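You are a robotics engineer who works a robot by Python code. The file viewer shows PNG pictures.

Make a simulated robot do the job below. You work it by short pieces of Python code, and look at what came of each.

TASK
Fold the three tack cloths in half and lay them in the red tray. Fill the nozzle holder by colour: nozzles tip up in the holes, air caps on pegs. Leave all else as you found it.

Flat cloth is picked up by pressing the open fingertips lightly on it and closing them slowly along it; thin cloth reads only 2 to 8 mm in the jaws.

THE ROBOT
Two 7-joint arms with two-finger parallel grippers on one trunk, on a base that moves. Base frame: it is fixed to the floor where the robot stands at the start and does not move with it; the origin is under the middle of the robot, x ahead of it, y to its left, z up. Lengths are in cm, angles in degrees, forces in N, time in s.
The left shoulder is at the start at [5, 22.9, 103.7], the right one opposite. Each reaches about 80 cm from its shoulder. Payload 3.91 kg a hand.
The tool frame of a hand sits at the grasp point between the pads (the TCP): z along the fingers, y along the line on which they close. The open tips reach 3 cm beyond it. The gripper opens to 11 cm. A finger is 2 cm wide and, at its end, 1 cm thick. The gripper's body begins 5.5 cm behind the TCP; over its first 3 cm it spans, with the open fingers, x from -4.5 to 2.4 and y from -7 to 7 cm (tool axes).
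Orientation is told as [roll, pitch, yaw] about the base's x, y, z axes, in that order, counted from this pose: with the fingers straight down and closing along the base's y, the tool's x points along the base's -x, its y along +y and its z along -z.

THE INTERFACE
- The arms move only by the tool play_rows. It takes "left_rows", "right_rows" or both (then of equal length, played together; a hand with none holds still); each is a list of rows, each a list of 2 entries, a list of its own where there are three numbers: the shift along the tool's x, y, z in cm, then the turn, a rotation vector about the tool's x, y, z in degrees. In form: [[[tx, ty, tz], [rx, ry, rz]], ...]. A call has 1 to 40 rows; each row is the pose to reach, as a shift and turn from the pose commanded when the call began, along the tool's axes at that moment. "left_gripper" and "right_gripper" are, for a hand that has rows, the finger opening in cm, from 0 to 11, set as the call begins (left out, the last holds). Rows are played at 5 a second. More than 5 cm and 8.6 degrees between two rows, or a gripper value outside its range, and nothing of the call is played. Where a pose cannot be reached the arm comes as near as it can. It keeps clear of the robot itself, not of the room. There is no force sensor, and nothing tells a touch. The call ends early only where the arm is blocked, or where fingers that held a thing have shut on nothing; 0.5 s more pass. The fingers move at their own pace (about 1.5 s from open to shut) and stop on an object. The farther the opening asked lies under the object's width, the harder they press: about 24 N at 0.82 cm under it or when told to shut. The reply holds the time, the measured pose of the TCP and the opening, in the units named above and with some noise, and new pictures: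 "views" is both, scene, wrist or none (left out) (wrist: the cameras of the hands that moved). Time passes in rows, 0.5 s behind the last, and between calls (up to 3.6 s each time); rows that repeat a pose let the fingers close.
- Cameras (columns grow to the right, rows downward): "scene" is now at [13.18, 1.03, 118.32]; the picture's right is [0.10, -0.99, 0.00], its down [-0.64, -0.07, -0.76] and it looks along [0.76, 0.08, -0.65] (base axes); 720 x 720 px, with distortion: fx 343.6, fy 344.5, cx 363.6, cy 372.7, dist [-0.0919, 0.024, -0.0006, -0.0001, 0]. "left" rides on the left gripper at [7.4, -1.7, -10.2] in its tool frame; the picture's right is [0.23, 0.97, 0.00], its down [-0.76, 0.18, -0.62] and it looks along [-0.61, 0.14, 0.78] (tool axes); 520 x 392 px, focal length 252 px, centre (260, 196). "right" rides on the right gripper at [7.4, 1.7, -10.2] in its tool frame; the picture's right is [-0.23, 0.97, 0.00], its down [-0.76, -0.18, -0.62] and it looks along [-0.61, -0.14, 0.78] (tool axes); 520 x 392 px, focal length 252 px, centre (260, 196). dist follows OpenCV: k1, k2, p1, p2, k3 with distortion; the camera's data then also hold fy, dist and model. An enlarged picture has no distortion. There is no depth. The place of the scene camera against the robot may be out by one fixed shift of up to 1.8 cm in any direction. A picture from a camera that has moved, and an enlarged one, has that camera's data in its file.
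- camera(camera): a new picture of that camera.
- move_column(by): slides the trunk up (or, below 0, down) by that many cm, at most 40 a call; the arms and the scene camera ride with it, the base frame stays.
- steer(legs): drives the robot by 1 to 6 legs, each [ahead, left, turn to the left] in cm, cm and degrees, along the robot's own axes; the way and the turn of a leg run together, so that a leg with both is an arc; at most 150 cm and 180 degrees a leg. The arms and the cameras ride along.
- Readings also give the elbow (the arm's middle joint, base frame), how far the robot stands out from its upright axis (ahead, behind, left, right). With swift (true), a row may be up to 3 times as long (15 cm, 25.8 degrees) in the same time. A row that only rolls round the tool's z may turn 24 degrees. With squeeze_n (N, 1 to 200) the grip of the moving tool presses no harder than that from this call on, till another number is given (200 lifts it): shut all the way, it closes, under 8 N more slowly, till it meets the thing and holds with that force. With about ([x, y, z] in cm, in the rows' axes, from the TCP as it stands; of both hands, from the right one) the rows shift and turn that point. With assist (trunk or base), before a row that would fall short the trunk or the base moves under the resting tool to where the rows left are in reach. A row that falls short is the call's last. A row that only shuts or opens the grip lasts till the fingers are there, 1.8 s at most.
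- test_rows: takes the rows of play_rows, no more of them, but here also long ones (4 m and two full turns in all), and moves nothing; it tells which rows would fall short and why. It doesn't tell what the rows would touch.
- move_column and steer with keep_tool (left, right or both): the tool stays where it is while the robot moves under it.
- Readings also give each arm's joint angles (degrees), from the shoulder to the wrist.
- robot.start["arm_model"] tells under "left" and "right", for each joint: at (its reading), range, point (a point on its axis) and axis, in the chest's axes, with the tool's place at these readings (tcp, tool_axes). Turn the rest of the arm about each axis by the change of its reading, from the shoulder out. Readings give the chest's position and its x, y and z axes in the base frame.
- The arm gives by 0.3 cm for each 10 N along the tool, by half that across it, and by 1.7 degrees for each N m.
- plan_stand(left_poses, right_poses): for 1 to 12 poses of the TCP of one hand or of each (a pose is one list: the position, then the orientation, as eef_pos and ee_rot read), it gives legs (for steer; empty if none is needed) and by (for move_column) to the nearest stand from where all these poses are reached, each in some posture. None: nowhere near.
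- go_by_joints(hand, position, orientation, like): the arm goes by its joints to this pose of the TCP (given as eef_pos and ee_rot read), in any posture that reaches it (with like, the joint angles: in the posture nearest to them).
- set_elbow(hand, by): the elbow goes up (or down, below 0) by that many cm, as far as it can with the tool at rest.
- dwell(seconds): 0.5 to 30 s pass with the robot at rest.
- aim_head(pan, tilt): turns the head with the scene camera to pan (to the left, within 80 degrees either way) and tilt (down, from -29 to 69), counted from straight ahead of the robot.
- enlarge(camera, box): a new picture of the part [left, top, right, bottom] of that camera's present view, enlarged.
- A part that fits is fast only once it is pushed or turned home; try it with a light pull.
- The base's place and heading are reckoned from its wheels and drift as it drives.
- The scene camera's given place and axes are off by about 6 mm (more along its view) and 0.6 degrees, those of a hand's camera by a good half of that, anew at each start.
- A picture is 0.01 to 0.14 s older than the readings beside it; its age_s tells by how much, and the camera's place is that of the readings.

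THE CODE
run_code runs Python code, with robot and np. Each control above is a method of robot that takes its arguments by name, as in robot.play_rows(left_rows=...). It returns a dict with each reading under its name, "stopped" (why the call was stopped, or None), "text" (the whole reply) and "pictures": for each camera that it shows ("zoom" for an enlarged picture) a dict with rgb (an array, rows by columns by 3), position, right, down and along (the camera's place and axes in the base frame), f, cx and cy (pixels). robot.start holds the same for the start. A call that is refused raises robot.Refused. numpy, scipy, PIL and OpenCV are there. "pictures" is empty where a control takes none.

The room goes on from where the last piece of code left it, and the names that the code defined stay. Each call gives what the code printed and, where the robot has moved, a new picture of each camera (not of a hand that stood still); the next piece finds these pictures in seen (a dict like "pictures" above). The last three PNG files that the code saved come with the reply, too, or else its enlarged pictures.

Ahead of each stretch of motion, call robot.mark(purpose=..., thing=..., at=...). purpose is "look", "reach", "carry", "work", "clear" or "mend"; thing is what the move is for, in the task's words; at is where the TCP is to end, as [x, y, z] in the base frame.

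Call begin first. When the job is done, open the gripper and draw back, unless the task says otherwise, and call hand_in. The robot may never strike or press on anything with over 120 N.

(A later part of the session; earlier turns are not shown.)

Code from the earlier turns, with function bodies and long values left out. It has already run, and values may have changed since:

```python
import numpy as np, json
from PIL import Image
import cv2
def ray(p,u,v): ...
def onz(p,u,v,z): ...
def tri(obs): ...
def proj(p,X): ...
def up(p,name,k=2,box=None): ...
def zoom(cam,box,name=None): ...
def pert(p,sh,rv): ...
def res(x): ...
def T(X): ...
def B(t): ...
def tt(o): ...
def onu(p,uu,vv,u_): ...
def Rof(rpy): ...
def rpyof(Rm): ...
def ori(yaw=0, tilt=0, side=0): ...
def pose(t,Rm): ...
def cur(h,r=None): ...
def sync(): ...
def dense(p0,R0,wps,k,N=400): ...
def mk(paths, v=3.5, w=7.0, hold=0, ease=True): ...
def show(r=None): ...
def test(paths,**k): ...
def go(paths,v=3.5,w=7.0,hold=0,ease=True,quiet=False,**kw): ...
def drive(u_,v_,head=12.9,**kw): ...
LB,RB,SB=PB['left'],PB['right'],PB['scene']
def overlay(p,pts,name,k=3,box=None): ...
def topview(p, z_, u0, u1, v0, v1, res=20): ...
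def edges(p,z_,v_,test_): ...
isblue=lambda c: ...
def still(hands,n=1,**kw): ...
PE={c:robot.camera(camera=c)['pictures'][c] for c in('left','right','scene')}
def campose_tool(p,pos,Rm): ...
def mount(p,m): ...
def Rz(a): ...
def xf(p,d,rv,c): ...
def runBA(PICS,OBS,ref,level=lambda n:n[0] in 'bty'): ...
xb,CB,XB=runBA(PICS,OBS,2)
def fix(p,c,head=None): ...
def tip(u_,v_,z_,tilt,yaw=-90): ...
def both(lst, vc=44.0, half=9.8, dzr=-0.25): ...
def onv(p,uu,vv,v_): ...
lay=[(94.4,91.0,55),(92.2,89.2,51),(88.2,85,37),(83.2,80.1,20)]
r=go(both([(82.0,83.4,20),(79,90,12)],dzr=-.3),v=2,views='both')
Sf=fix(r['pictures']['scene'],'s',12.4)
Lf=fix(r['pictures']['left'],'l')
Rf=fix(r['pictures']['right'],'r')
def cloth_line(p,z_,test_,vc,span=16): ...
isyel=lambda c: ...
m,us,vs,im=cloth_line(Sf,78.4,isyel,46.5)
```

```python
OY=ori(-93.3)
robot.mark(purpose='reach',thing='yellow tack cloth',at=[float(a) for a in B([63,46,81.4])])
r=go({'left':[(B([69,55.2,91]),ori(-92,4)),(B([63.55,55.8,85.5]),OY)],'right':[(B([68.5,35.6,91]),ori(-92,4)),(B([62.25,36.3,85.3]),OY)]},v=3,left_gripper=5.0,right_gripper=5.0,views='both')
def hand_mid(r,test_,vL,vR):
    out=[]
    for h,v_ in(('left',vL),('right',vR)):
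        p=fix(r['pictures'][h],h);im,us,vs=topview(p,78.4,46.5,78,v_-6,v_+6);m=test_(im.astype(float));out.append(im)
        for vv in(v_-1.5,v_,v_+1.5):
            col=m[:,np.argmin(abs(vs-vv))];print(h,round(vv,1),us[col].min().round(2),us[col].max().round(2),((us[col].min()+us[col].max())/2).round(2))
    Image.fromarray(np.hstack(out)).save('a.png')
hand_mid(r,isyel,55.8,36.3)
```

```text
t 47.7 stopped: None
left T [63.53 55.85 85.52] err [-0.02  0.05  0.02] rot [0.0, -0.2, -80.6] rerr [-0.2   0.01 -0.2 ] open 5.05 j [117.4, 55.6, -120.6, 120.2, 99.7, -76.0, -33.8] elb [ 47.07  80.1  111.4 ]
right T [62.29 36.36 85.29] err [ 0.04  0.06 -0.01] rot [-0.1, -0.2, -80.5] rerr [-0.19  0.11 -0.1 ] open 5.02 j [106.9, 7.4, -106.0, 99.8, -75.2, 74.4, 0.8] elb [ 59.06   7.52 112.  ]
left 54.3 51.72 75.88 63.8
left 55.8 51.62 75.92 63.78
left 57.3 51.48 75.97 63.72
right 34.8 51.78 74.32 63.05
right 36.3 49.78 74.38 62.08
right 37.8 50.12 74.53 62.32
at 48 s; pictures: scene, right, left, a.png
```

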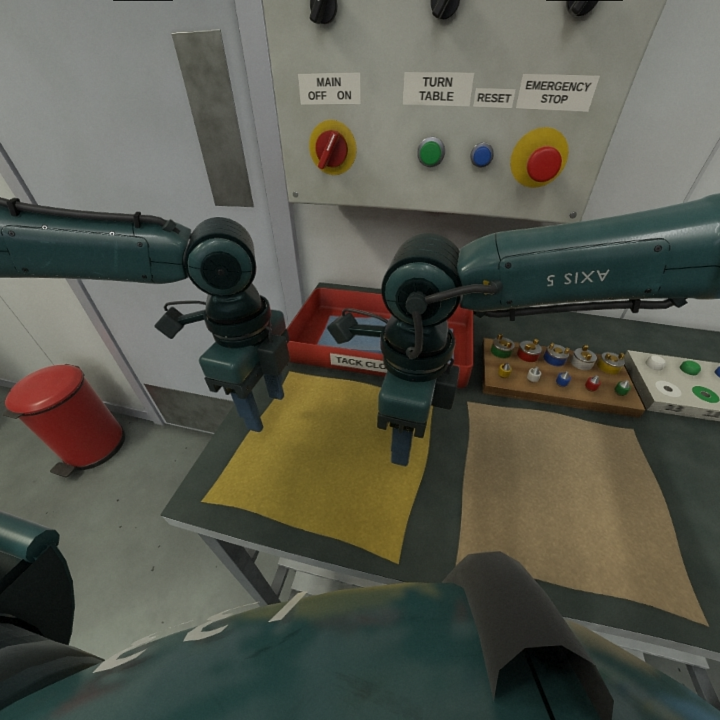

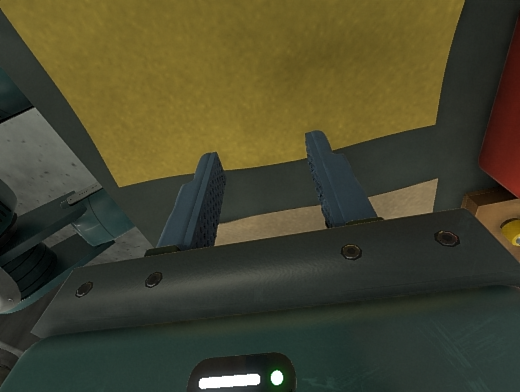

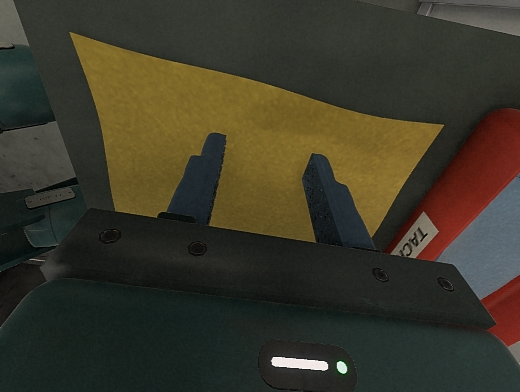

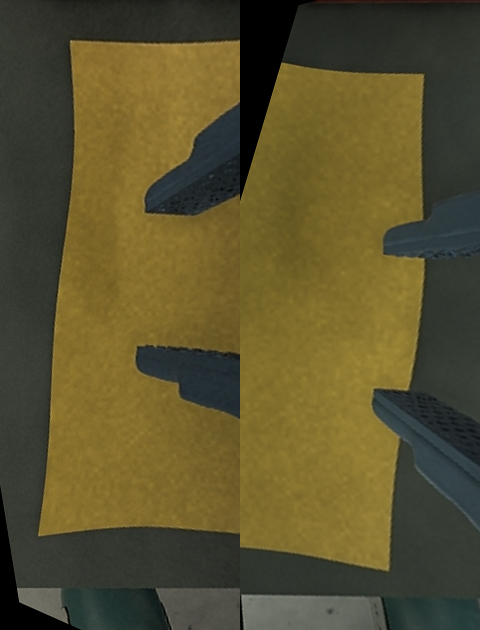

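```python
def press(pl,pr,O,zl=81.42,zr=81.17,want=.14):
    tg={'left':np.r_[pl,zl],'right':np.r_[pr,zr]}
    r=go({h:[(B(tg[h]),O)] for h in tg},v=1.4)
    for i in range(3):
        e={h:cur(h)[0][2]-tg[h][2] for h in tg}
        if all(.09<=a<=.24 for a in e.values()): break
        for h in tg:
            if e[h]<.09: tg[h][2]-=.14
            elif e[h]>.24: tg[h][2]+=e[h]-want
        r=go({h:[(B(tg[h]),O)] for h in tg},ease=False)
    return tg
tg=press([63.75,55.8],[62.1,36.4],OY)
```

```text
t 49.6 stopped: None
left T [63.7  55.76 81.48] err [-0.05 -0.04  0.06] rot [0.3, -0.1, -80.6] rerr [-0.12 -0.29 -0.2 ] open 4.95 j [113.0, 54.2, -123.8, 119.7, 94.4, -70.6, -32.3] elb [ 48.23  79.75 110.2 ]
right T [62.14 36.43 81.27] err [0.04 0.03 0.1 ] rot [-0.1, -0.2, -80.5] rerr [-0.19  0.11 -0.1 ] open 5.02 j [103.8, 6.0, -110.2, 99.6, -78.7, 69.9, 2.0] elb [ 59.55   8.32 110.29]
t 50.0 stopped: None
left T [63.68 55.75 81.47] err [-0.07 -0.05  0.19] rot [0.4, -0.1, -80.6] rerr [-0.12 -0.39 -0.2 ] open 4.92 j [113.0, 54.2, -123.8, 119.7, 94.3, -70.6, -32.2] elb [ 48.23  79.75 110.2 ]
right T [62.14 36.43 81.27] err [0.04 0.03 0.1 ] rot [-0.1, -0.2, -80.5] rerr [-0.19  0.11 -0.1 ] open 5.02 j [103.8, 6.0, -110.2, 99.6, -78.7, 69.9, 2.0] elb [ 59.55   8.32 110.29]
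at 50 s; pictures: scene, right, left
```

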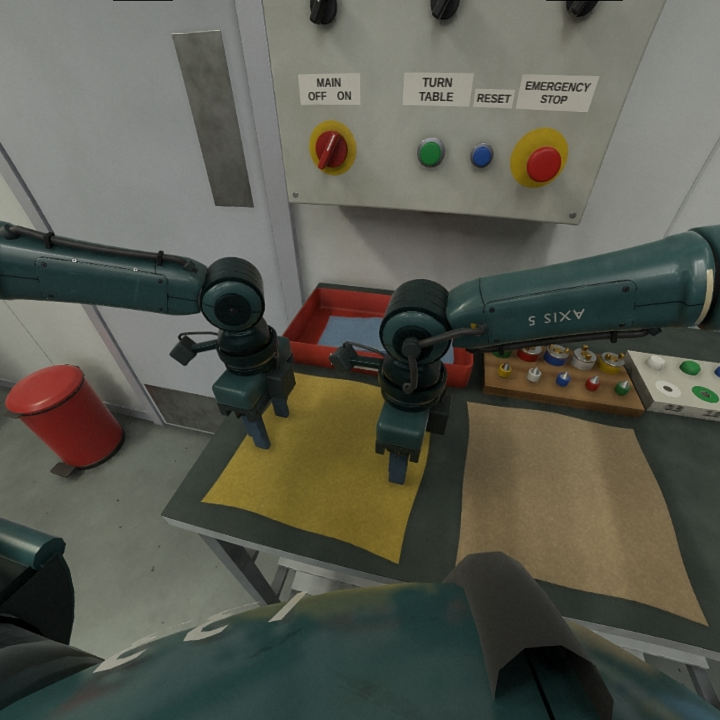

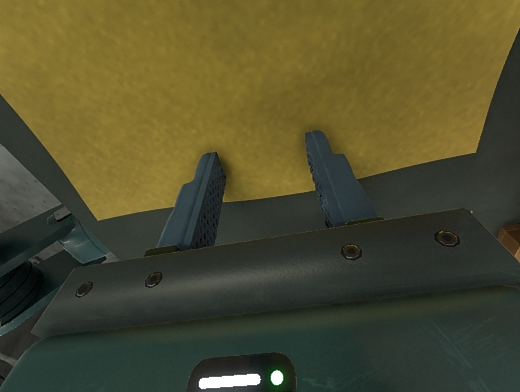

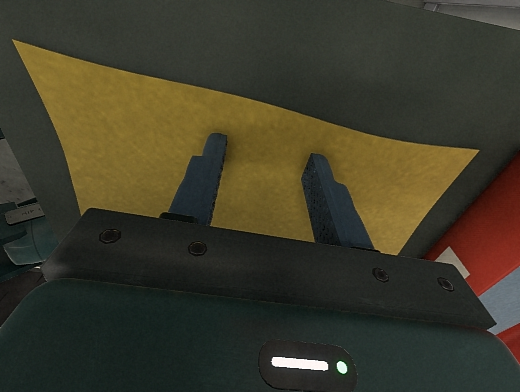

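```python
r=still(['left','right'],1,left_gripper=0,right_gripper=0,squeeze_n=7.5,views='both')
zl=zoom('left',[190,80,350,200],'a.png');zr=zoom('right',[185,90,345,210],'b.png')
```

```text
t 54.1 stopped: None
left T [63.8  55.76 81.5 ] err [ 0.05 -0.04  0.22] rot [0.0, 0.1, -80.5] rerr [ 0.1  -0.01 -0.1 ] open 0.0 j [112.7, 54.0, -123.4, 119.3, 94.6, -71.0, -32.3] elb [ 48.3   79.64 110.1 ]
right T [62.11 36.43 81.26] err [0.01 0.03 0.09] rot [0.0, -0.1, -80.5] rerr [-0.1   0.01 -0.1 ] open 0.26 j [103.7, 6.1, -110.1, 99.7, -78.8, 69.8, 2.2] elb [ 59.66   8.2  110.29]
at 54 s; pictures: scene, right, left, a.png, b.png
```

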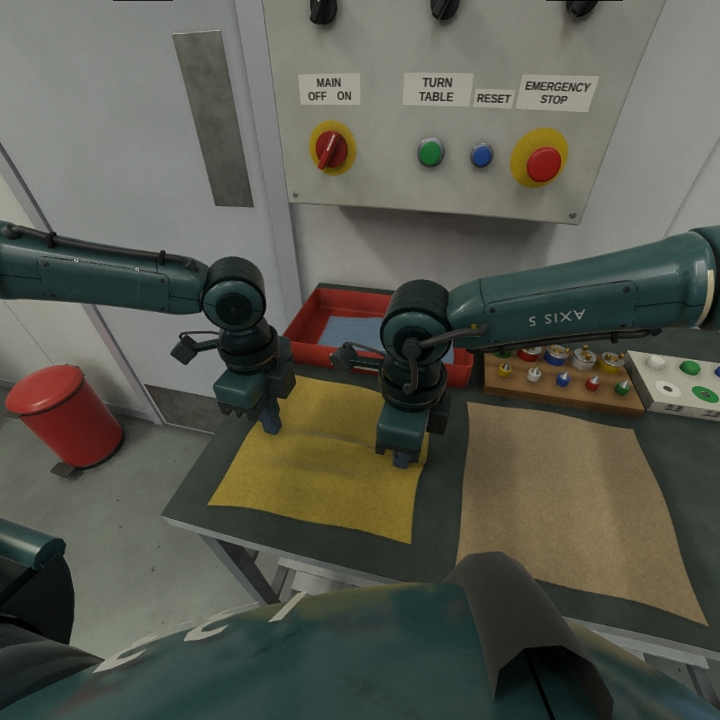

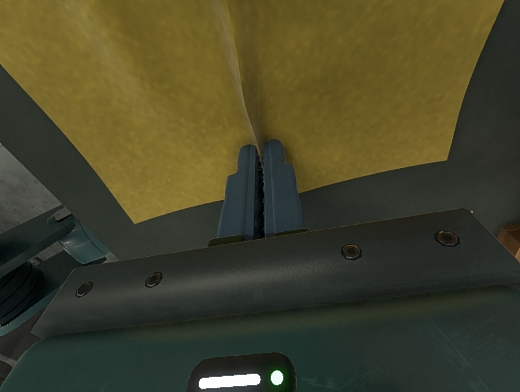

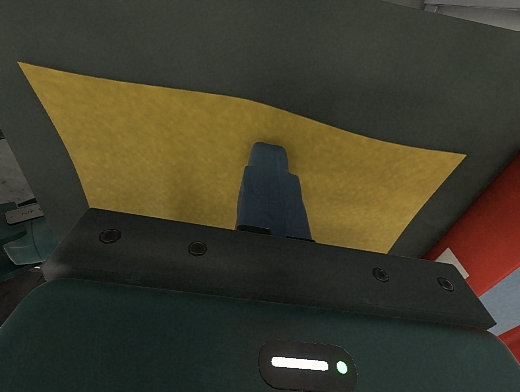

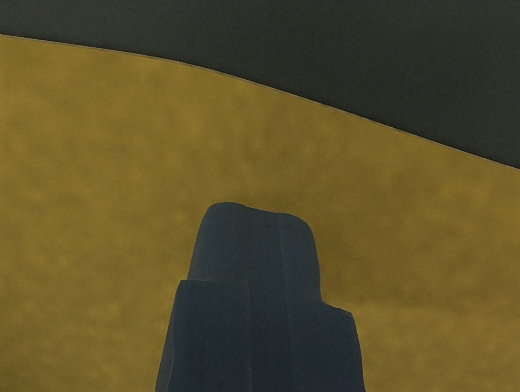

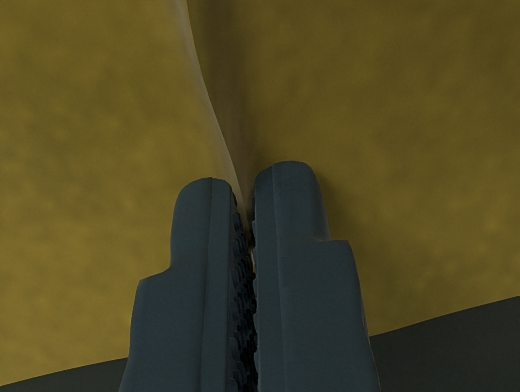

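```python
Lf=fix(r['pictures']['left'],'l');Rf=fix(r['pictures']['right'],'r')
print([T(onz(Lf,*a,78.4)) for a in[(17,62),(467,154)]],[T(onz(Rf,*a,78.4)) for a in[(134,224),(447,160)]])
robot.mark(purpose='mend',thing='yellow tack cloth',at=[float(a) for a in B([63.7,55.5,81.45])])
r=go({'left':[(B([63.75,55.7,82.6]),OY)]},ease=False,quiet=True)
r=go({'left':[(B([63.75,55.5,83.0]),OY),(B([63.75,55.4,81.42]),OY)]},v=.6,left_gripper=5.0,squeeze_n=200,views='both')
hand_mid({'pictures':{'left':r['pictures']['left'],'right':PE['right']}},isyel,55.4,12) if False else None
Lf=fix(r['pictures']['left'],'l');Image.fromarray(topview(Lf,78.4,46.5,78,48,62)[0]).save('a.png')
```

```text
[array([51.13, 58.96, 78.4 ]), array([75.37, 58.05, 78.4 ])] [array([51.75, 33.92, 78.4 ]), array([72.69, 33.11, 78.4 ])]
t 56.2 stopped: None
left T [63.78 55.42 81.52] err [0.03 0.02 0.1 ] rot [0.0, 0.0, -80.5] rerr [ 0.   0.  -0.1] open 5.05 j [113.5, 53.1, -124.2, 119.3, 95.3, -70.3, -31.9] elb [ 48.55  79.38 110.42]
right T [62.12 36.43 81.26] err [0.02 0.03 0.09] rot [0.0, -0.1, -80.5] rerr [-0.1   0.01 -0.1 ] open 0.26 j [103.8, 6.1, -110.1, 99.7, -78.8, 69.9, 2.2] elb [ 59.66   8.2  110.29]
at 56 s; pictures: scene, left, a.png
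```

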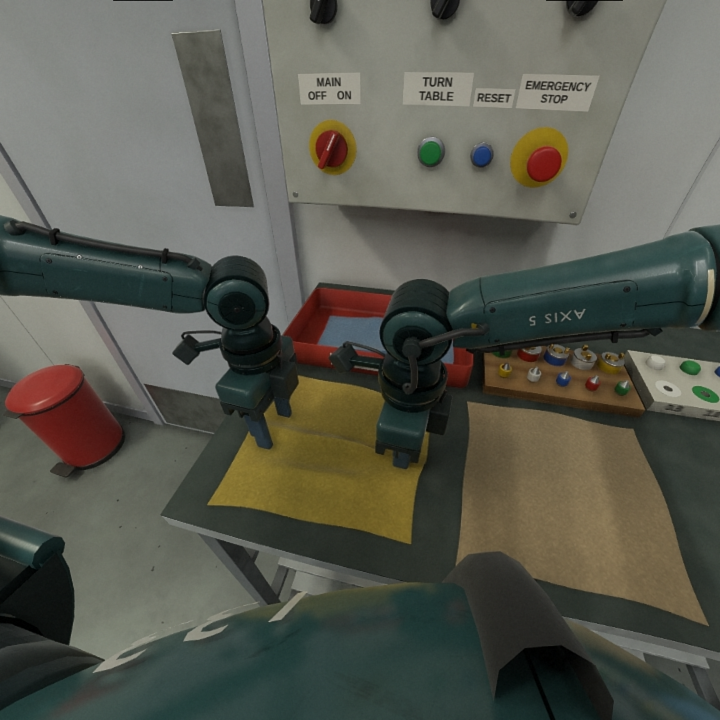

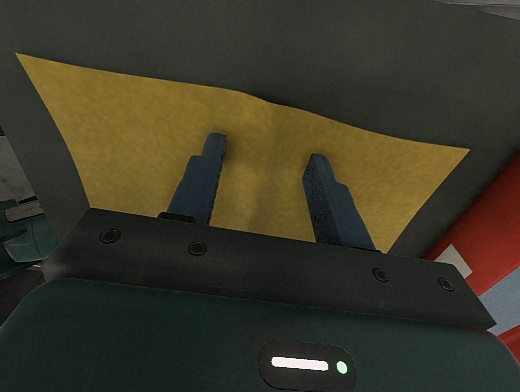

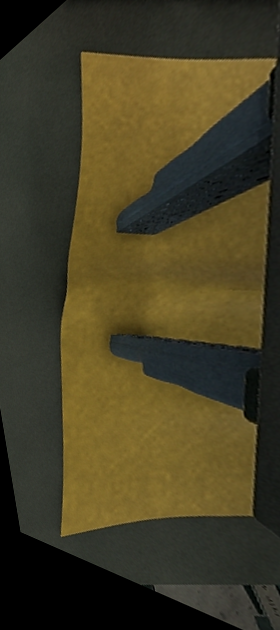

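```python
r=still(['left'],1,left_gripper=0,squeeze_n=7.5,views='both')
zl=zoom('left',[190,80,350,200],'a.png')
```

```text
t 60.0 stopped: None
left T [63.75 55.38 81.48] err [ 0.   -0.02  0.06] rot [0.1, -0.1, -80.3] rerr [-0.11 -0.09  0.1 ] open 0.23 j [113.3, 53.2, -124.0, 119.5, 95.0, -70.3, -31.5] elb [ 48.55  79.38 110.42]
right T [62.11 36.43 81.26] err [0.01 0.03 0.09] rot [0.0, -0.1, -80.5] rerr [-0.1   0.01 -0.1 ] open 0.26 j [103.8, 6.1, -110.1, 99.7, -78.8, 69.9, 2.1] elb [ 59.63   8.19 110.2 ]
at 60 s; pictures: scene, left, a.png
```

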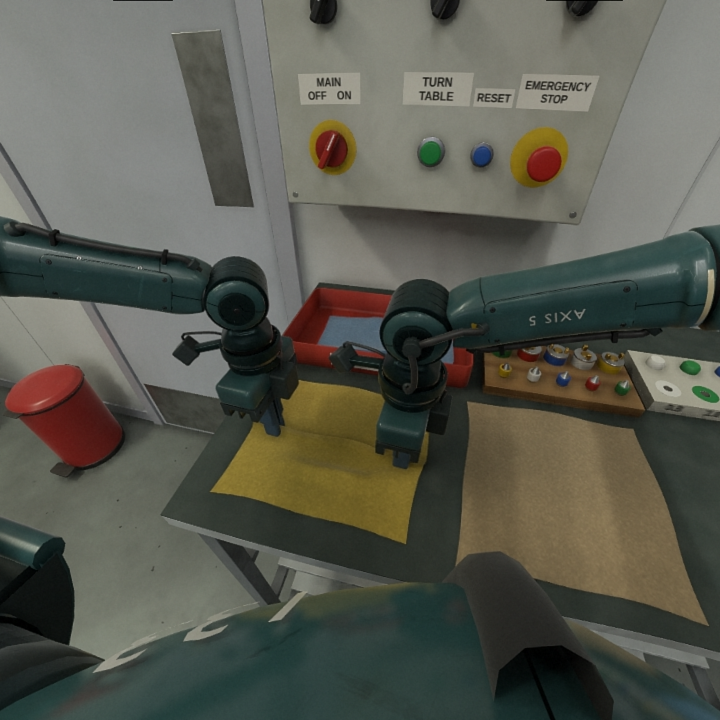

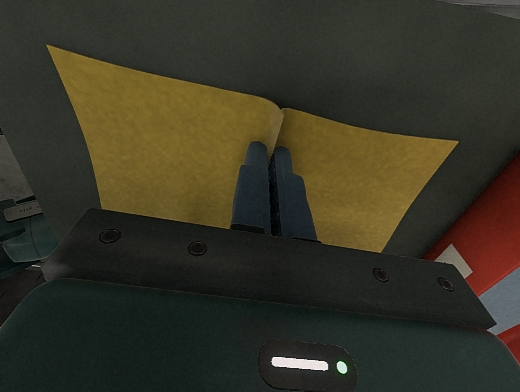

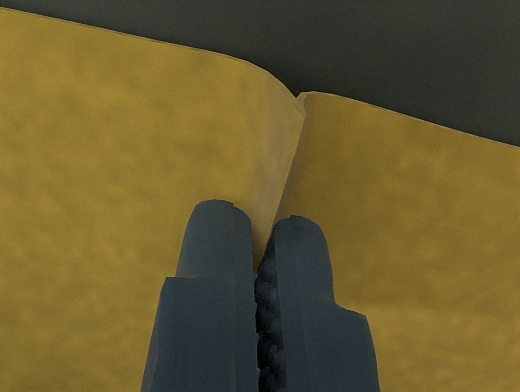

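```python
robot.mark(purpose='work',thing='yellow tack cloth',at=[float(a) for a in B([63.5,46,96])])
def lift_carry(pl,pr,O,via,half):
    r=go({'left':[(B([*pl,88]),O),tip(63.6+.6*(pl[0]-63.6),(pl[1]+pr[1])/2+half,93.5,4)],'right':[(B([*pr,87.8]),O),tip(63.6+.6*(pr[0]-63.6),(pl[1]+pr[1])/2-half,93.25,4)]},v=2.2,left_gripper=0,right_gripper=0,squeeze_n=20,views='scene')
    return r
r=lift_carry([63.75,55.4],[62.1,36.4],OY,None,9.6)
zs=zoom('scene',[180,230,460,510],'a.png')
ok=r['left_opening']>.12 and r['right_opening']>.12
if ok:
    robot.mark(purpose='carry',thing='yellow tack cloth',at=[float(a) for a in B([82.2,44,83])])
    r=go(both([(70,96.3,22,45),(79,96.5,42,44.2),(88,94.8,53),(94,91.8,55)],half=9.6),v=3,w=6.5,views='both')
    zs=zoom('scene',[250,130,530,410],'c.png');up(r['pictures']['left'],'b.png')
```

```text
t 62.2 stopped: None
left T [63.46 55.42 96.53] err [-0.02 -0.08  0.04] rot [3.8, -0.1, -77.1] rerr [-0.1  0.2 -0. ] open 0.23 j [130.5, 55.5, -114.3, 118.5, 110.8, -86.6, -31.5] elb [ 44.92  80.07 115.38]
right T [62.53 36.36 96.32] err [0.04 0.06 0.08] rot [3.9, 0.0, -76.9] rerr [-0.   0.1  0.2] open 0.23 j [117.0, 9.2, -97.2, 97.8, -67.7, 84.0, -4.6] elb [ 56.91   6.66 117.39]
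t 65.6 stopped: None
left T [91.54 53.56 93.46] err [-0.01 -0.04 -0.06] rot [54.9, 0.1, -77.1] rerr [0.1 0.1 0. ] open 0.23 j [110.3, 37.6, -118.4, 88.8, 51.9, -45.5, -14.8] elb [ 54.17  72.95 111.49]
right T [91.59 34.48 93.31] err [0.05 0.08 0.04] rot [54.9, -0.3, -76.8] rerr [-0.3  0.1  0.3] open 0.23 j [108.1, 0.9, -118.1, 68.1, -120.4, 54.0, -3.9] elb [ 59.11  10.87 112.19]
at 66 s; pictures: scene, right, left, a.png, c.png, b.png
```

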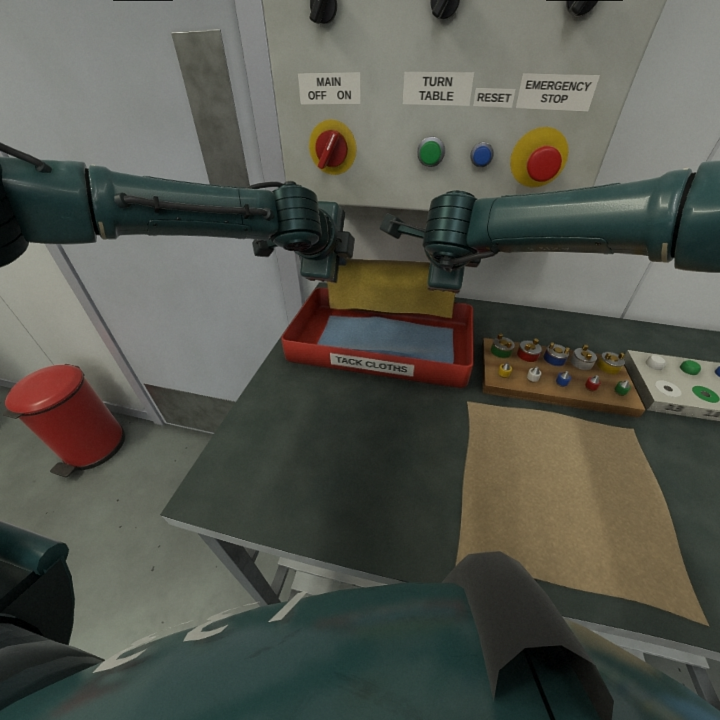

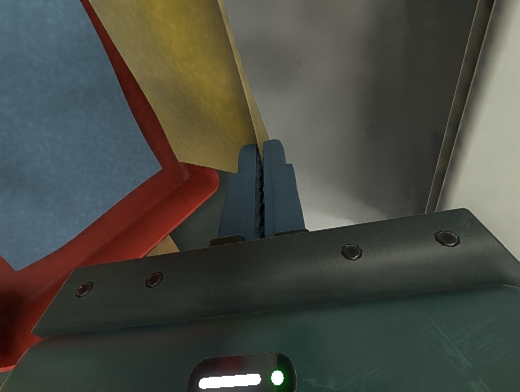

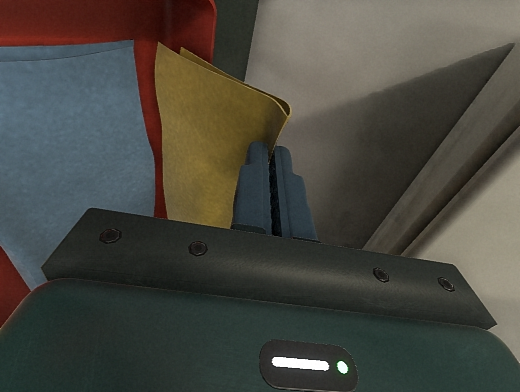

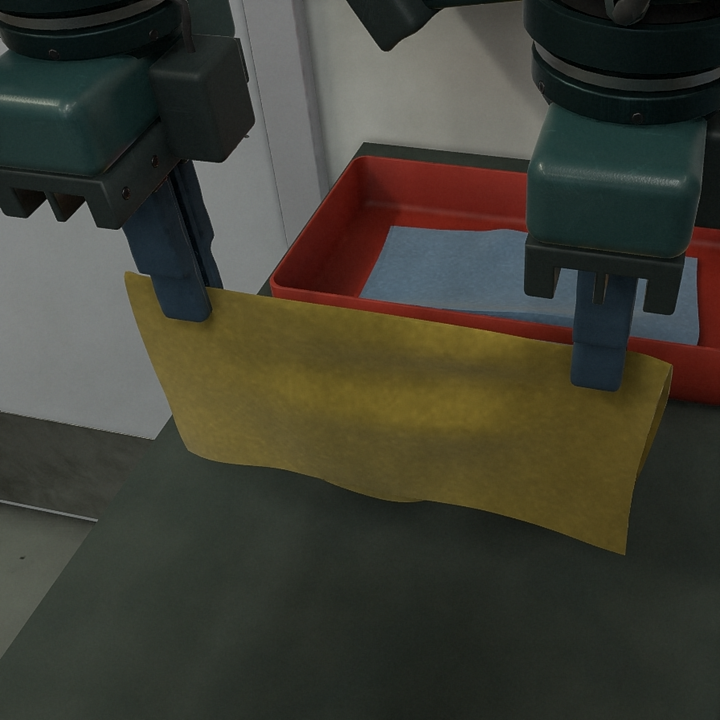

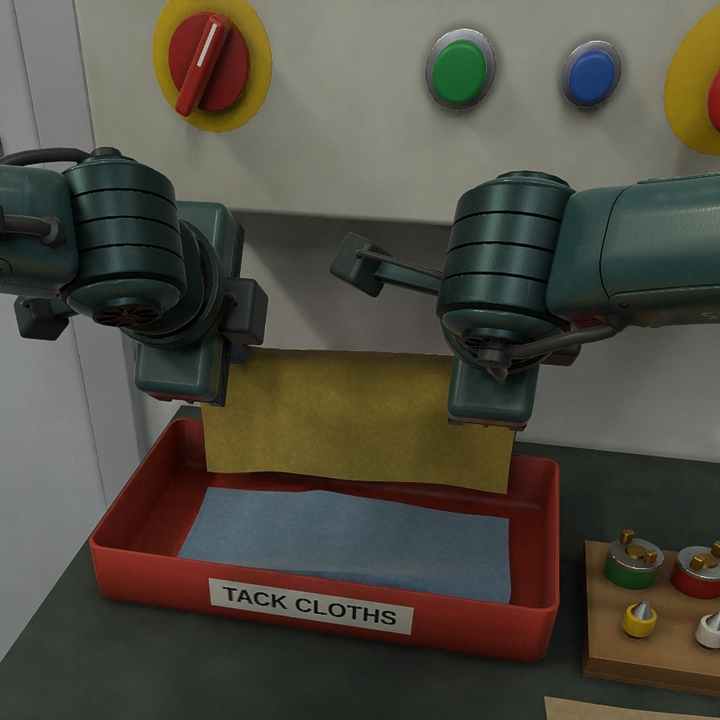

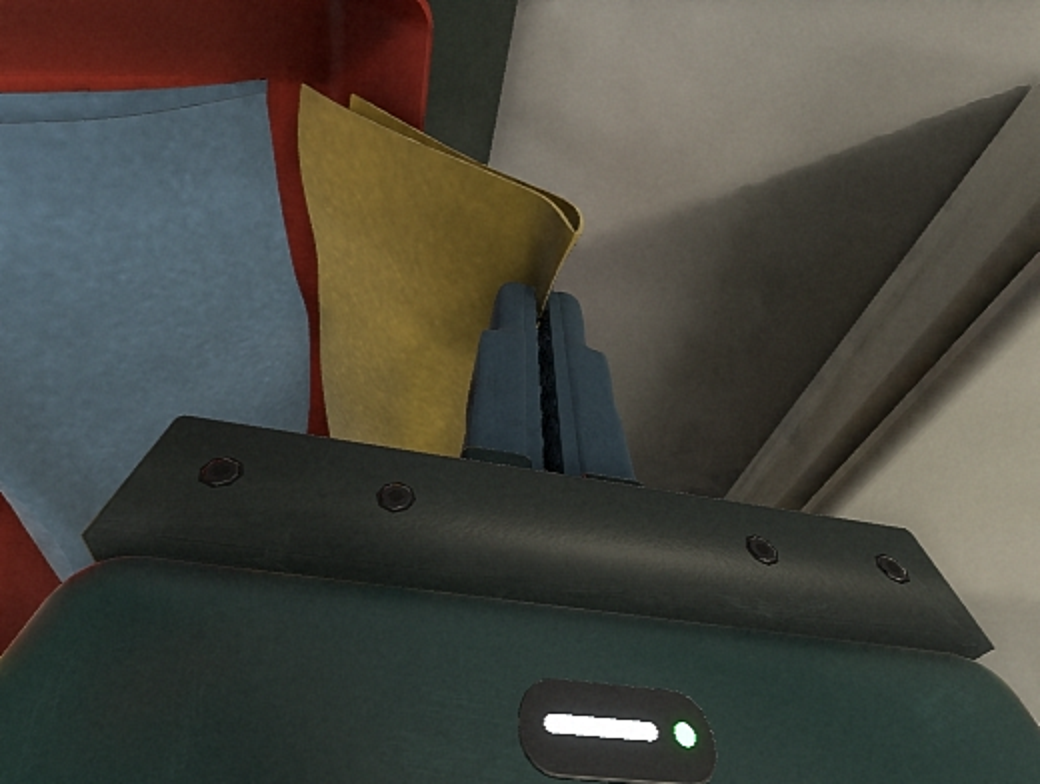

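```python
Lf=fix(r['pictures']['left'],'l');Rf=fix(r['pictures']['right'],'r');Zf=fix(zs,'s',12.4)
a=tt([(Lf,151,41.5),(Zf,207,472)]);b=tt([(Rf,178,162),(Zf,508,493)]);print(a,b)
if 92.5<a[0][0]<96 and 92.5<b[0][0]<96:
    lay=[(94.0,90.3,55),(92.0,88.7,51),(88.2,85,37),(83.3,80.5,20)]
    r=go(both(lay,half=9.6,dzr=-.4),v=1.5,w=4.5,views='both')
    zs=zoom('scene',[250,200,530,480],'c.png');up(r['pictures']['left'],'a.png');up(r['pictures']['right'],'b.png')
```

```text
(array([95.28, 56.68, 79.32]), [0.12, 0.12]) (array([95.05, 31.67, 80.72]), [0.12, 0.12])
t 69.4 stopped: None
left T [82.32 53.51 83.34] err [ 0.05 -0.09  0.02] rot [20.0, 0.0, -77.1] rerr [ 0. -0. -0.] open 0.23 j [106.5, 37.5, -119.0, 89.1, 87.2, -59.0, -36.4] elb [ 54.67  72.93 110.  ]
right T [82.33 34.45 82.94] err [0.05 0.05 0.02] rot [20.0, 0.0, -77.0] rerr [0.  0.  0.1] open 0.23 j [99.5, 3.0, -111.1, 68.5, -92.1, 66.0, -22.6] elb [ 60.02   9.95 108.1 ]
at 69 s; pictures: scene, right, left, c.png, a.png, b.png
```

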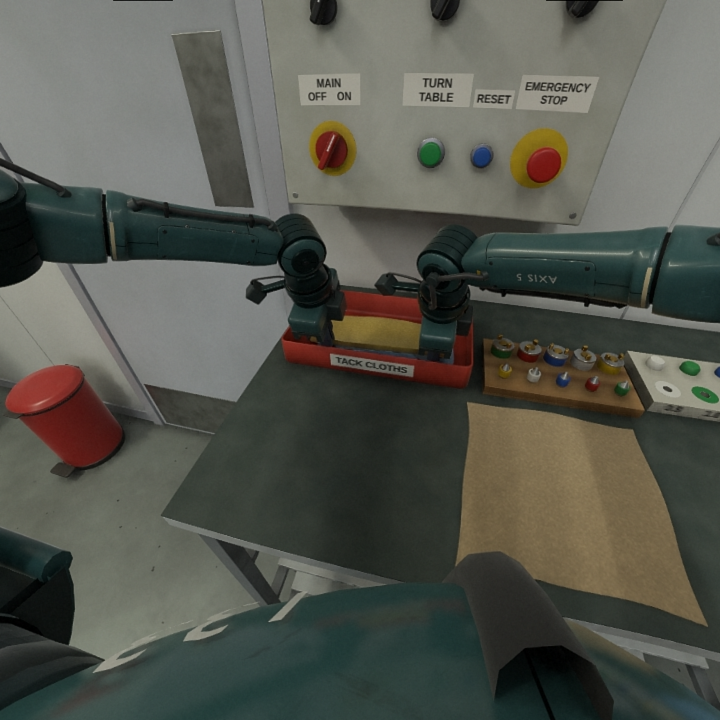

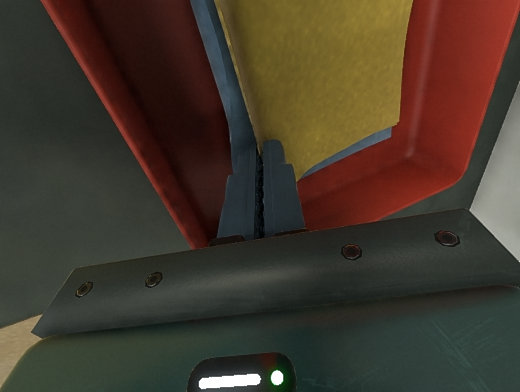

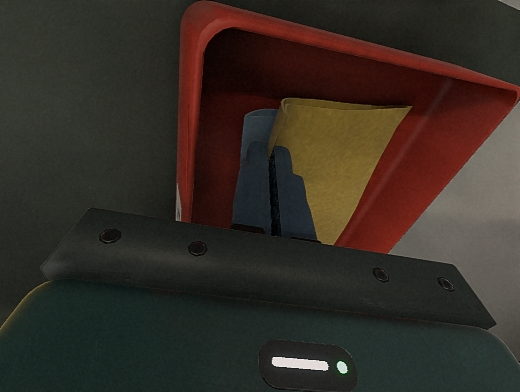

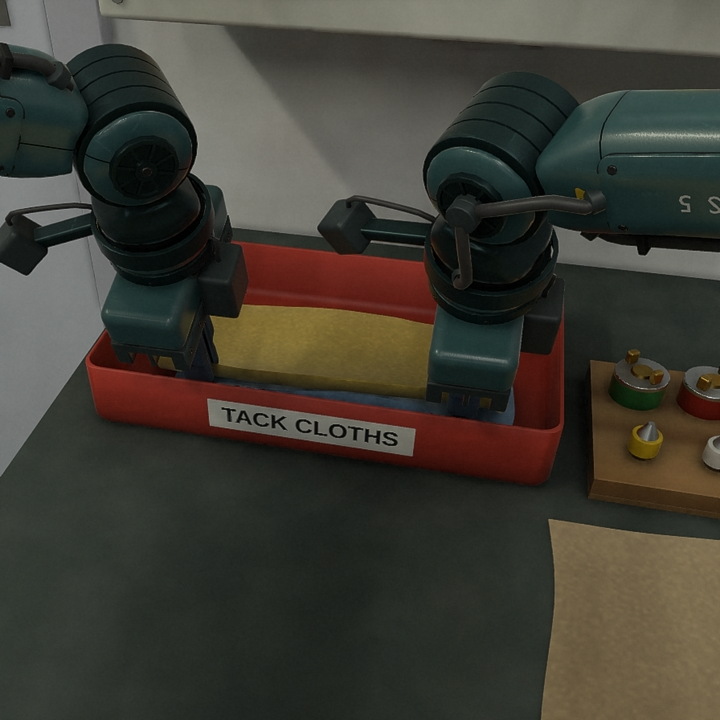

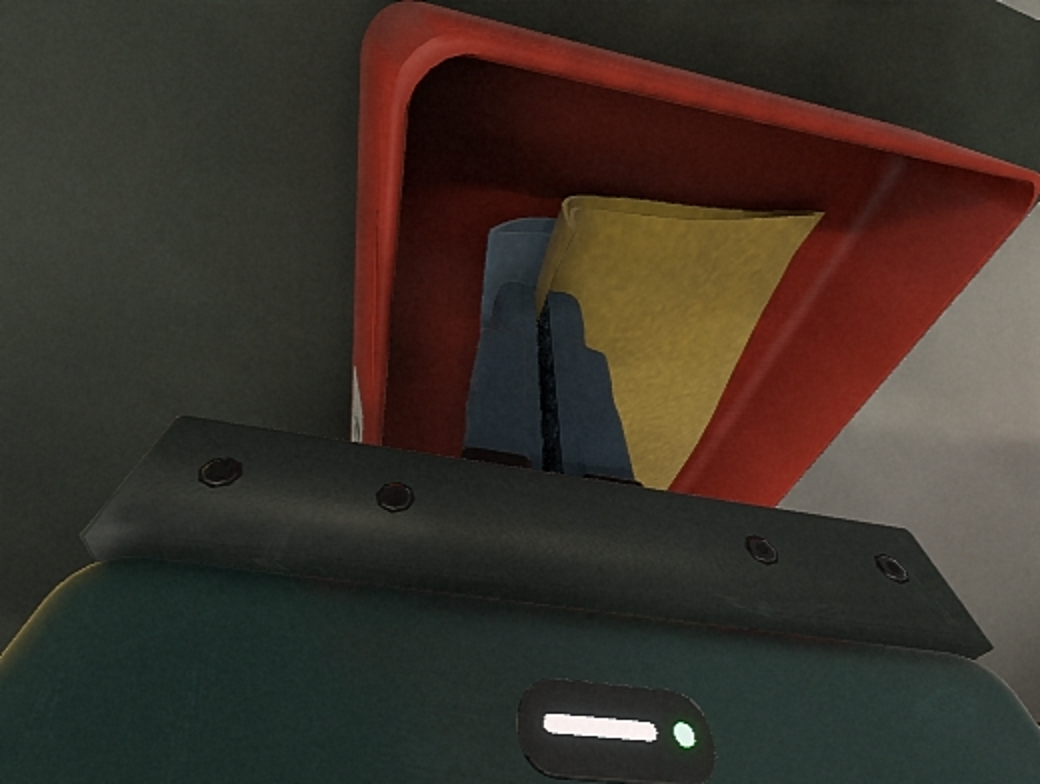

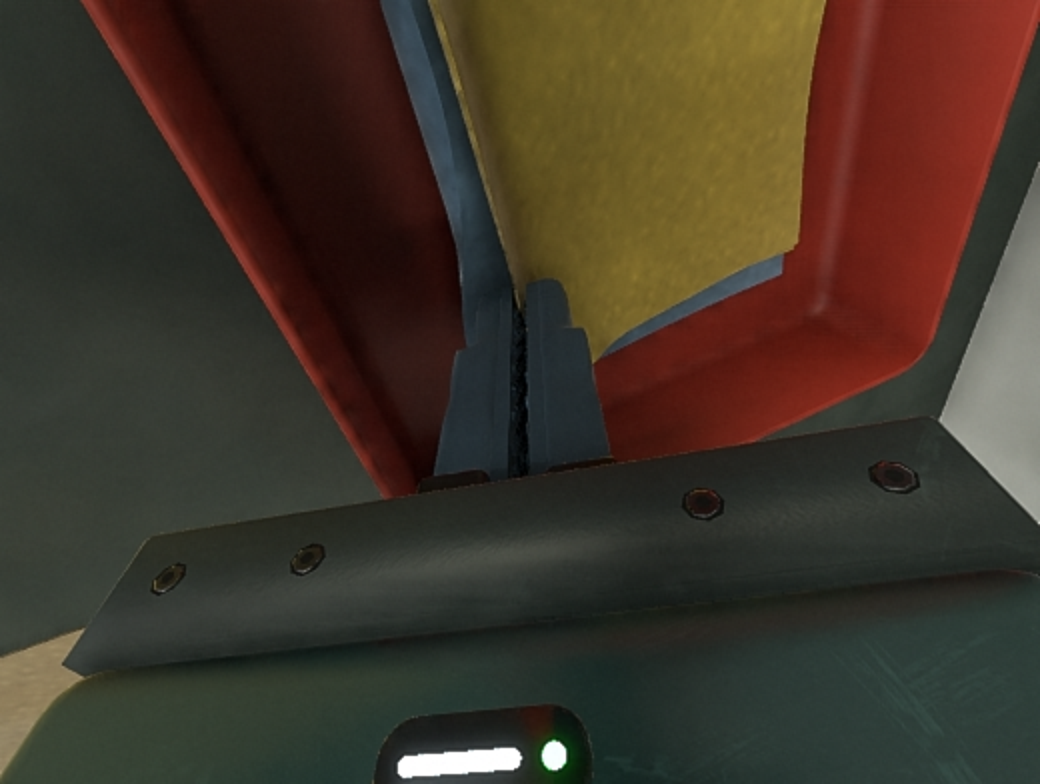

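```python
robot.mark(purpose='clear',thing='yellow tack cloth',at=[float(a) for a in B([77,42,93])])
r=still(['left','right'],1,left_gripper=1.7,right_gripper=1.7,squeeze_n=200)
r=go(both([(82.4,81.8,20),(81.3,84.5,19),(78,90,11,43)],half=9.6,dzr=-.3),v=1.8,views='both')
zs=zoom('scene',[250,200,530,480],'c.png');up(r['pictures']['left'],'b.png')
Sf=fix(r['pictures']['scene'],'s',12.4)
istan=lambda c:(c[...,0]-c[...,2]>.22*c[...,0])&(c[...,1]>.7*c[...,0])&(c[...,0]>50)
m,us,vs,im=cloth_line(fix(SB,'s',13.55),78.4,istan,16.3);m2,_,_,im2=cloth_line(CB['SB'],78.4,istan,16.3);Image.fromarray(im2).save('a.png')
for u_ in(62,63.5): row=m2[np.argmin(abs(us-u_))];print(u_,vs[row].min(),vs[row].max())
for v_ in(6.5,11,16,21,26): col=m2[:,np.argmin(abs(vs-v_))];print(v_,us[col].min(),us[col].max(),(us[col].min()+us[col].max())/2)
```

```text
t 69.9 stopped: None
left T [82.26 53.65 83.32] err [-0.01  0.05  0.  ] rot [20.0, 0.0, -77.1] rerr [ 0. -0. -0.] open 1.72 j [106.5, 37.8, -119.0, 89.3, 87.1, -59.0, -36.5] elb [ 54.59  73.05 110.  ]
right T [82.35 34.4  82.94] err [0.08 0.   0.02] rot [20.0, 0.0, -77.0] rerr [0.  0.  0.1] open 1.72 j [99.5, 3.0, -111.0, 68.5, -92.2, 66.0, -22.6] elb [ 60.01   9.86 108.1 ]
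t 72.0 stopped: None
left T [77.42 52.61 93.01] err [-0.01  0.01  0.07] rot [10.9, 0.1, -77.1] rerr [0.1 0.1 0. ] open 1.72 j [117.4, 39.1, -114.3, 92.7, 102.3, -76.2, -40.2] elb [ 52.57  73.63 114.51]
right T [77.39 33.41 92.68] err [-0.04  0.01  0.04] rot [11.2, -0.1, -76.9] rerr [-0.1 -0.2  0.2] open 1.72 j [109.5, 7.6, -104.2, 75.0, -78.5, 79.6, -25.3] elb [ 58.67   7.49 113.47]
62 3.1249999999999964 28.525
63.5 3.0249999999999986 28.374999999999996
6.5 50.025 75.075 62.55
11 50.525 75.575 63.05
16 50.575 76.075 63.325
21 50.875 75.725 63.3
26 50.725 75.575 63.150000000000006
at 72 s; pictures: scene, right, left, c.png, b.png, a.png
```

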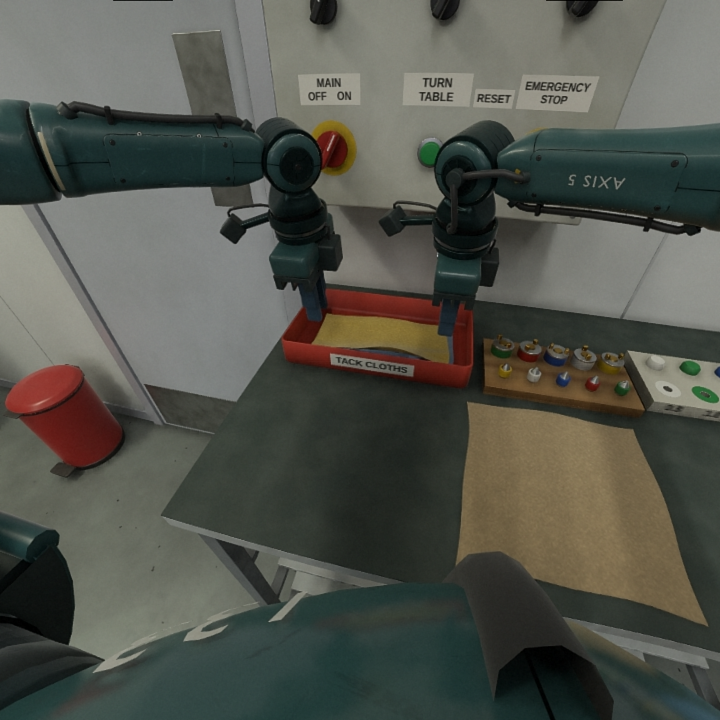

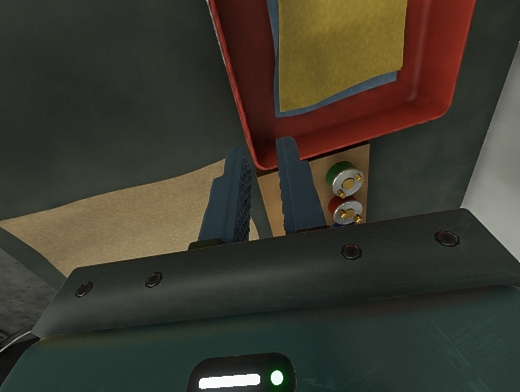

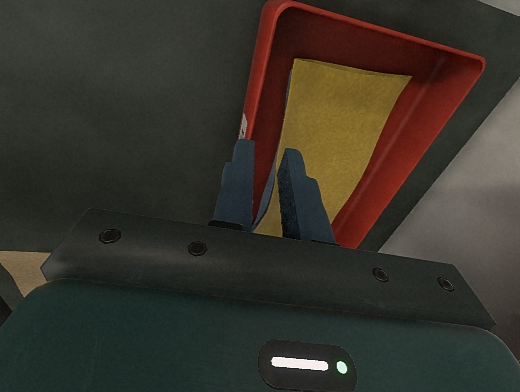

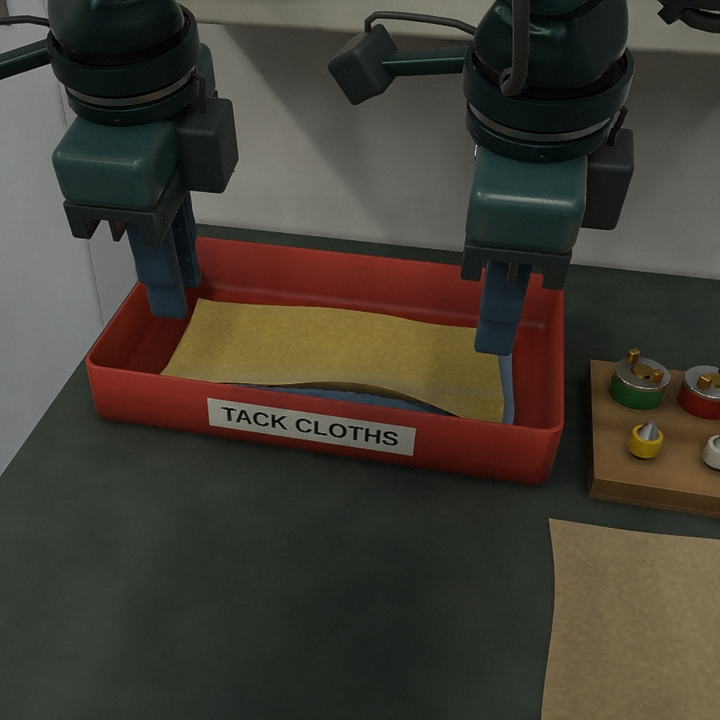

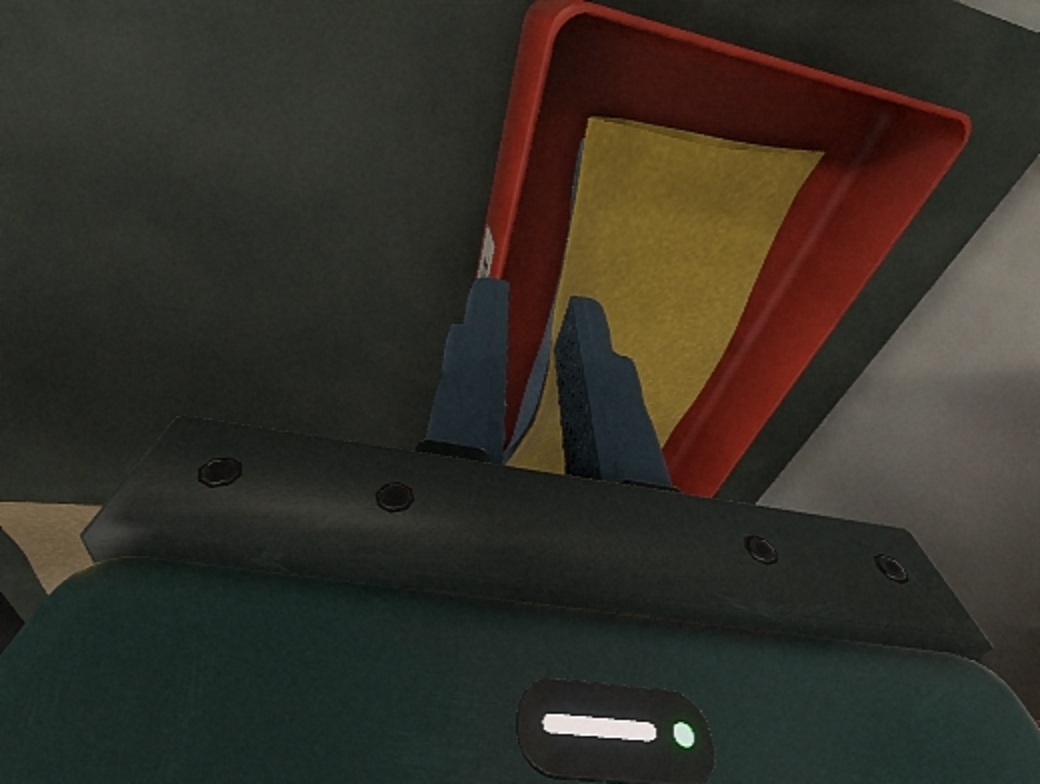

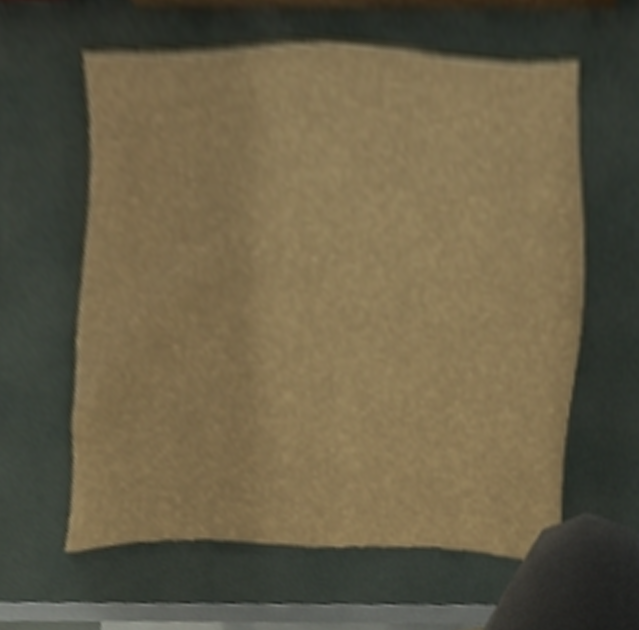

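```python
OT=ori(-91.6)
robot.mark(purpose='reach',thing='tan tack cloth',at=[float(a) for a in B([62.8,15.8,81.4])])
r=go({'left':[(B([67,36,92]),ori(-91,3)),(B([63.15,25.2,84.5]),OT)],'right':[(B([66.6,16.9,91.8]),ori(-91,3)),(B([62.5,6.2,84.3]),OT)]},v=4,left_gripper=5.0,right_gripper=5.0,views='both')
hand_mid(r,istan,25.2,6.2)
```

```text
t 74.6 stopped: None
left T [63.17 25.15 84.46] err [ 0.02 -0.05 -0.04] rot [0.1, -0.1, -78.8] rerr [-0.1 -0.1 -0.1] open 5.02 j [109.6, -0.4, -110.6, 92.0, 110.0, -69.7, -6.0] elb [ 59.1   53.37 113.19]
right T [62.57  6.19 84.35] err [ 0.07 -0.01  0.05] rot [-0.1, -0.1, -78.7] rerr [-0.1  0.1 -0. ] open 5.02 j [111.5, 62.7, -115.4, 121.1, -84.7, 80.0, -33.1] elb [ 44.13 -16.99 108.48]
left 23.7 51.52 75.68 63.6
left 25.2 51.38 75.68 63.52
left 26.7 51.18 75.68 63.42
right 4.7 49.88 74.72 62.3
right 6.2 50.08 77.88 63.98
right 7.7 50.32 77.78 64.05
at 75 s; pictures: scene, right, left, a.png
```

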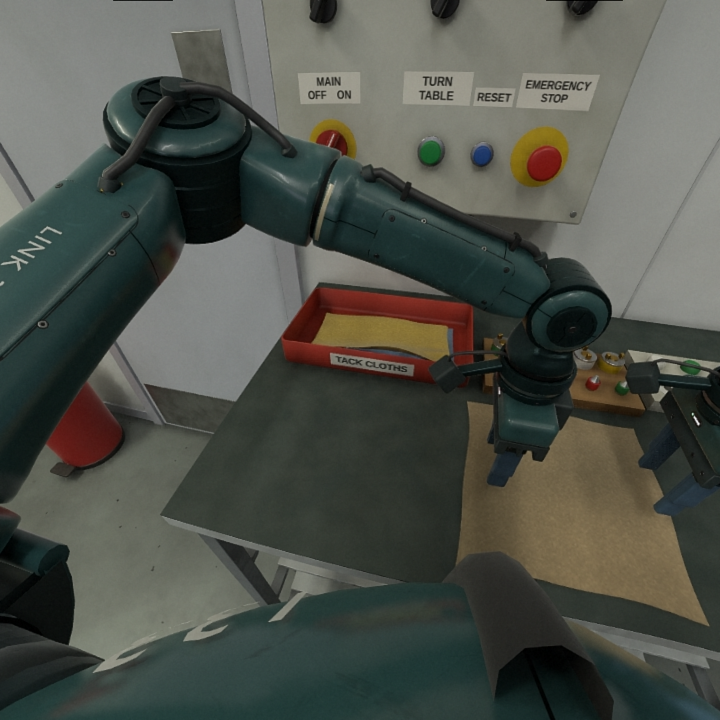

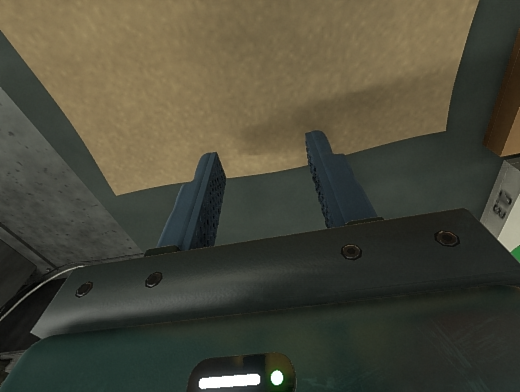

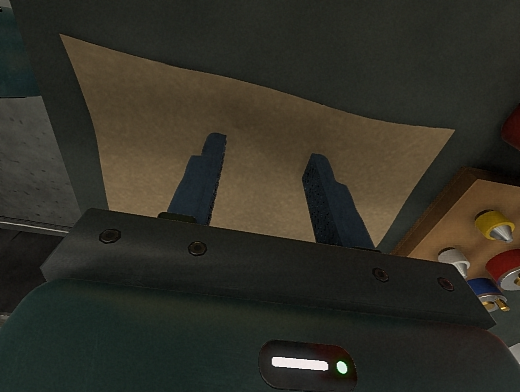

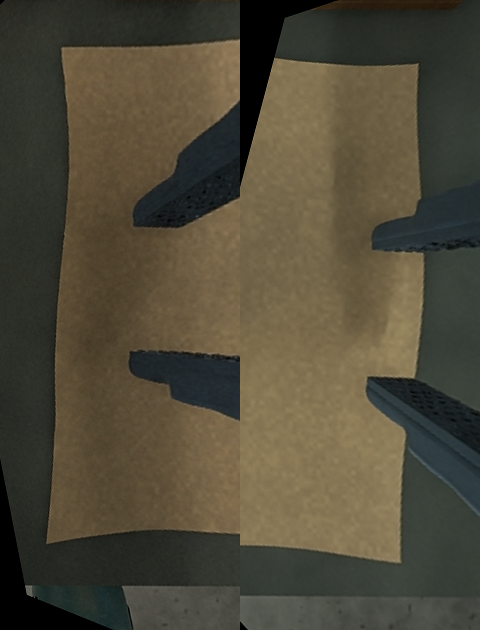

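```python
tg={'left':np.array([63.4,25.0,81.44]),'right':np.array([62.4,6.2,81.2])}
r=go({h:[(B(tg[h]),OT)] for h in tg},v=1.2)
e={h:cur(h)[0][2]-tg[h][2] for h in tg}
if all(.07<=a<=.15 for a in e.values()):
    r=still(['left','right'],1,left_gripper=0,right_gripper=0,squeeze_n=7.5,views='both')
```

```text
t 75.9 stopped: None
left T [63.39 25.03 81.51] err [-0.01  0.03  0.07] rot [0.2, -0.2, -78.7] rerr [-0.21 -0.19  0.  ] open 5.02 j [106.3, -1.4, -112.7, 91.1, 107.0, -67.4, -5.4] elb [ 59.61  52.83 111.43]
right T [62.46  6.24 81.27] err [0.06 0.04 0.07] rot [-0.1, -0.1, -78.8] rerr [-0.1  0.1 -0.1] open 5.02 j [107.4, 62.3, -116.9, 121.0, -88.8, 76.3, -32.0] elb [ 44.64 -16.88 107.4 ]
at 76 s; pictures: scene, right, left
```

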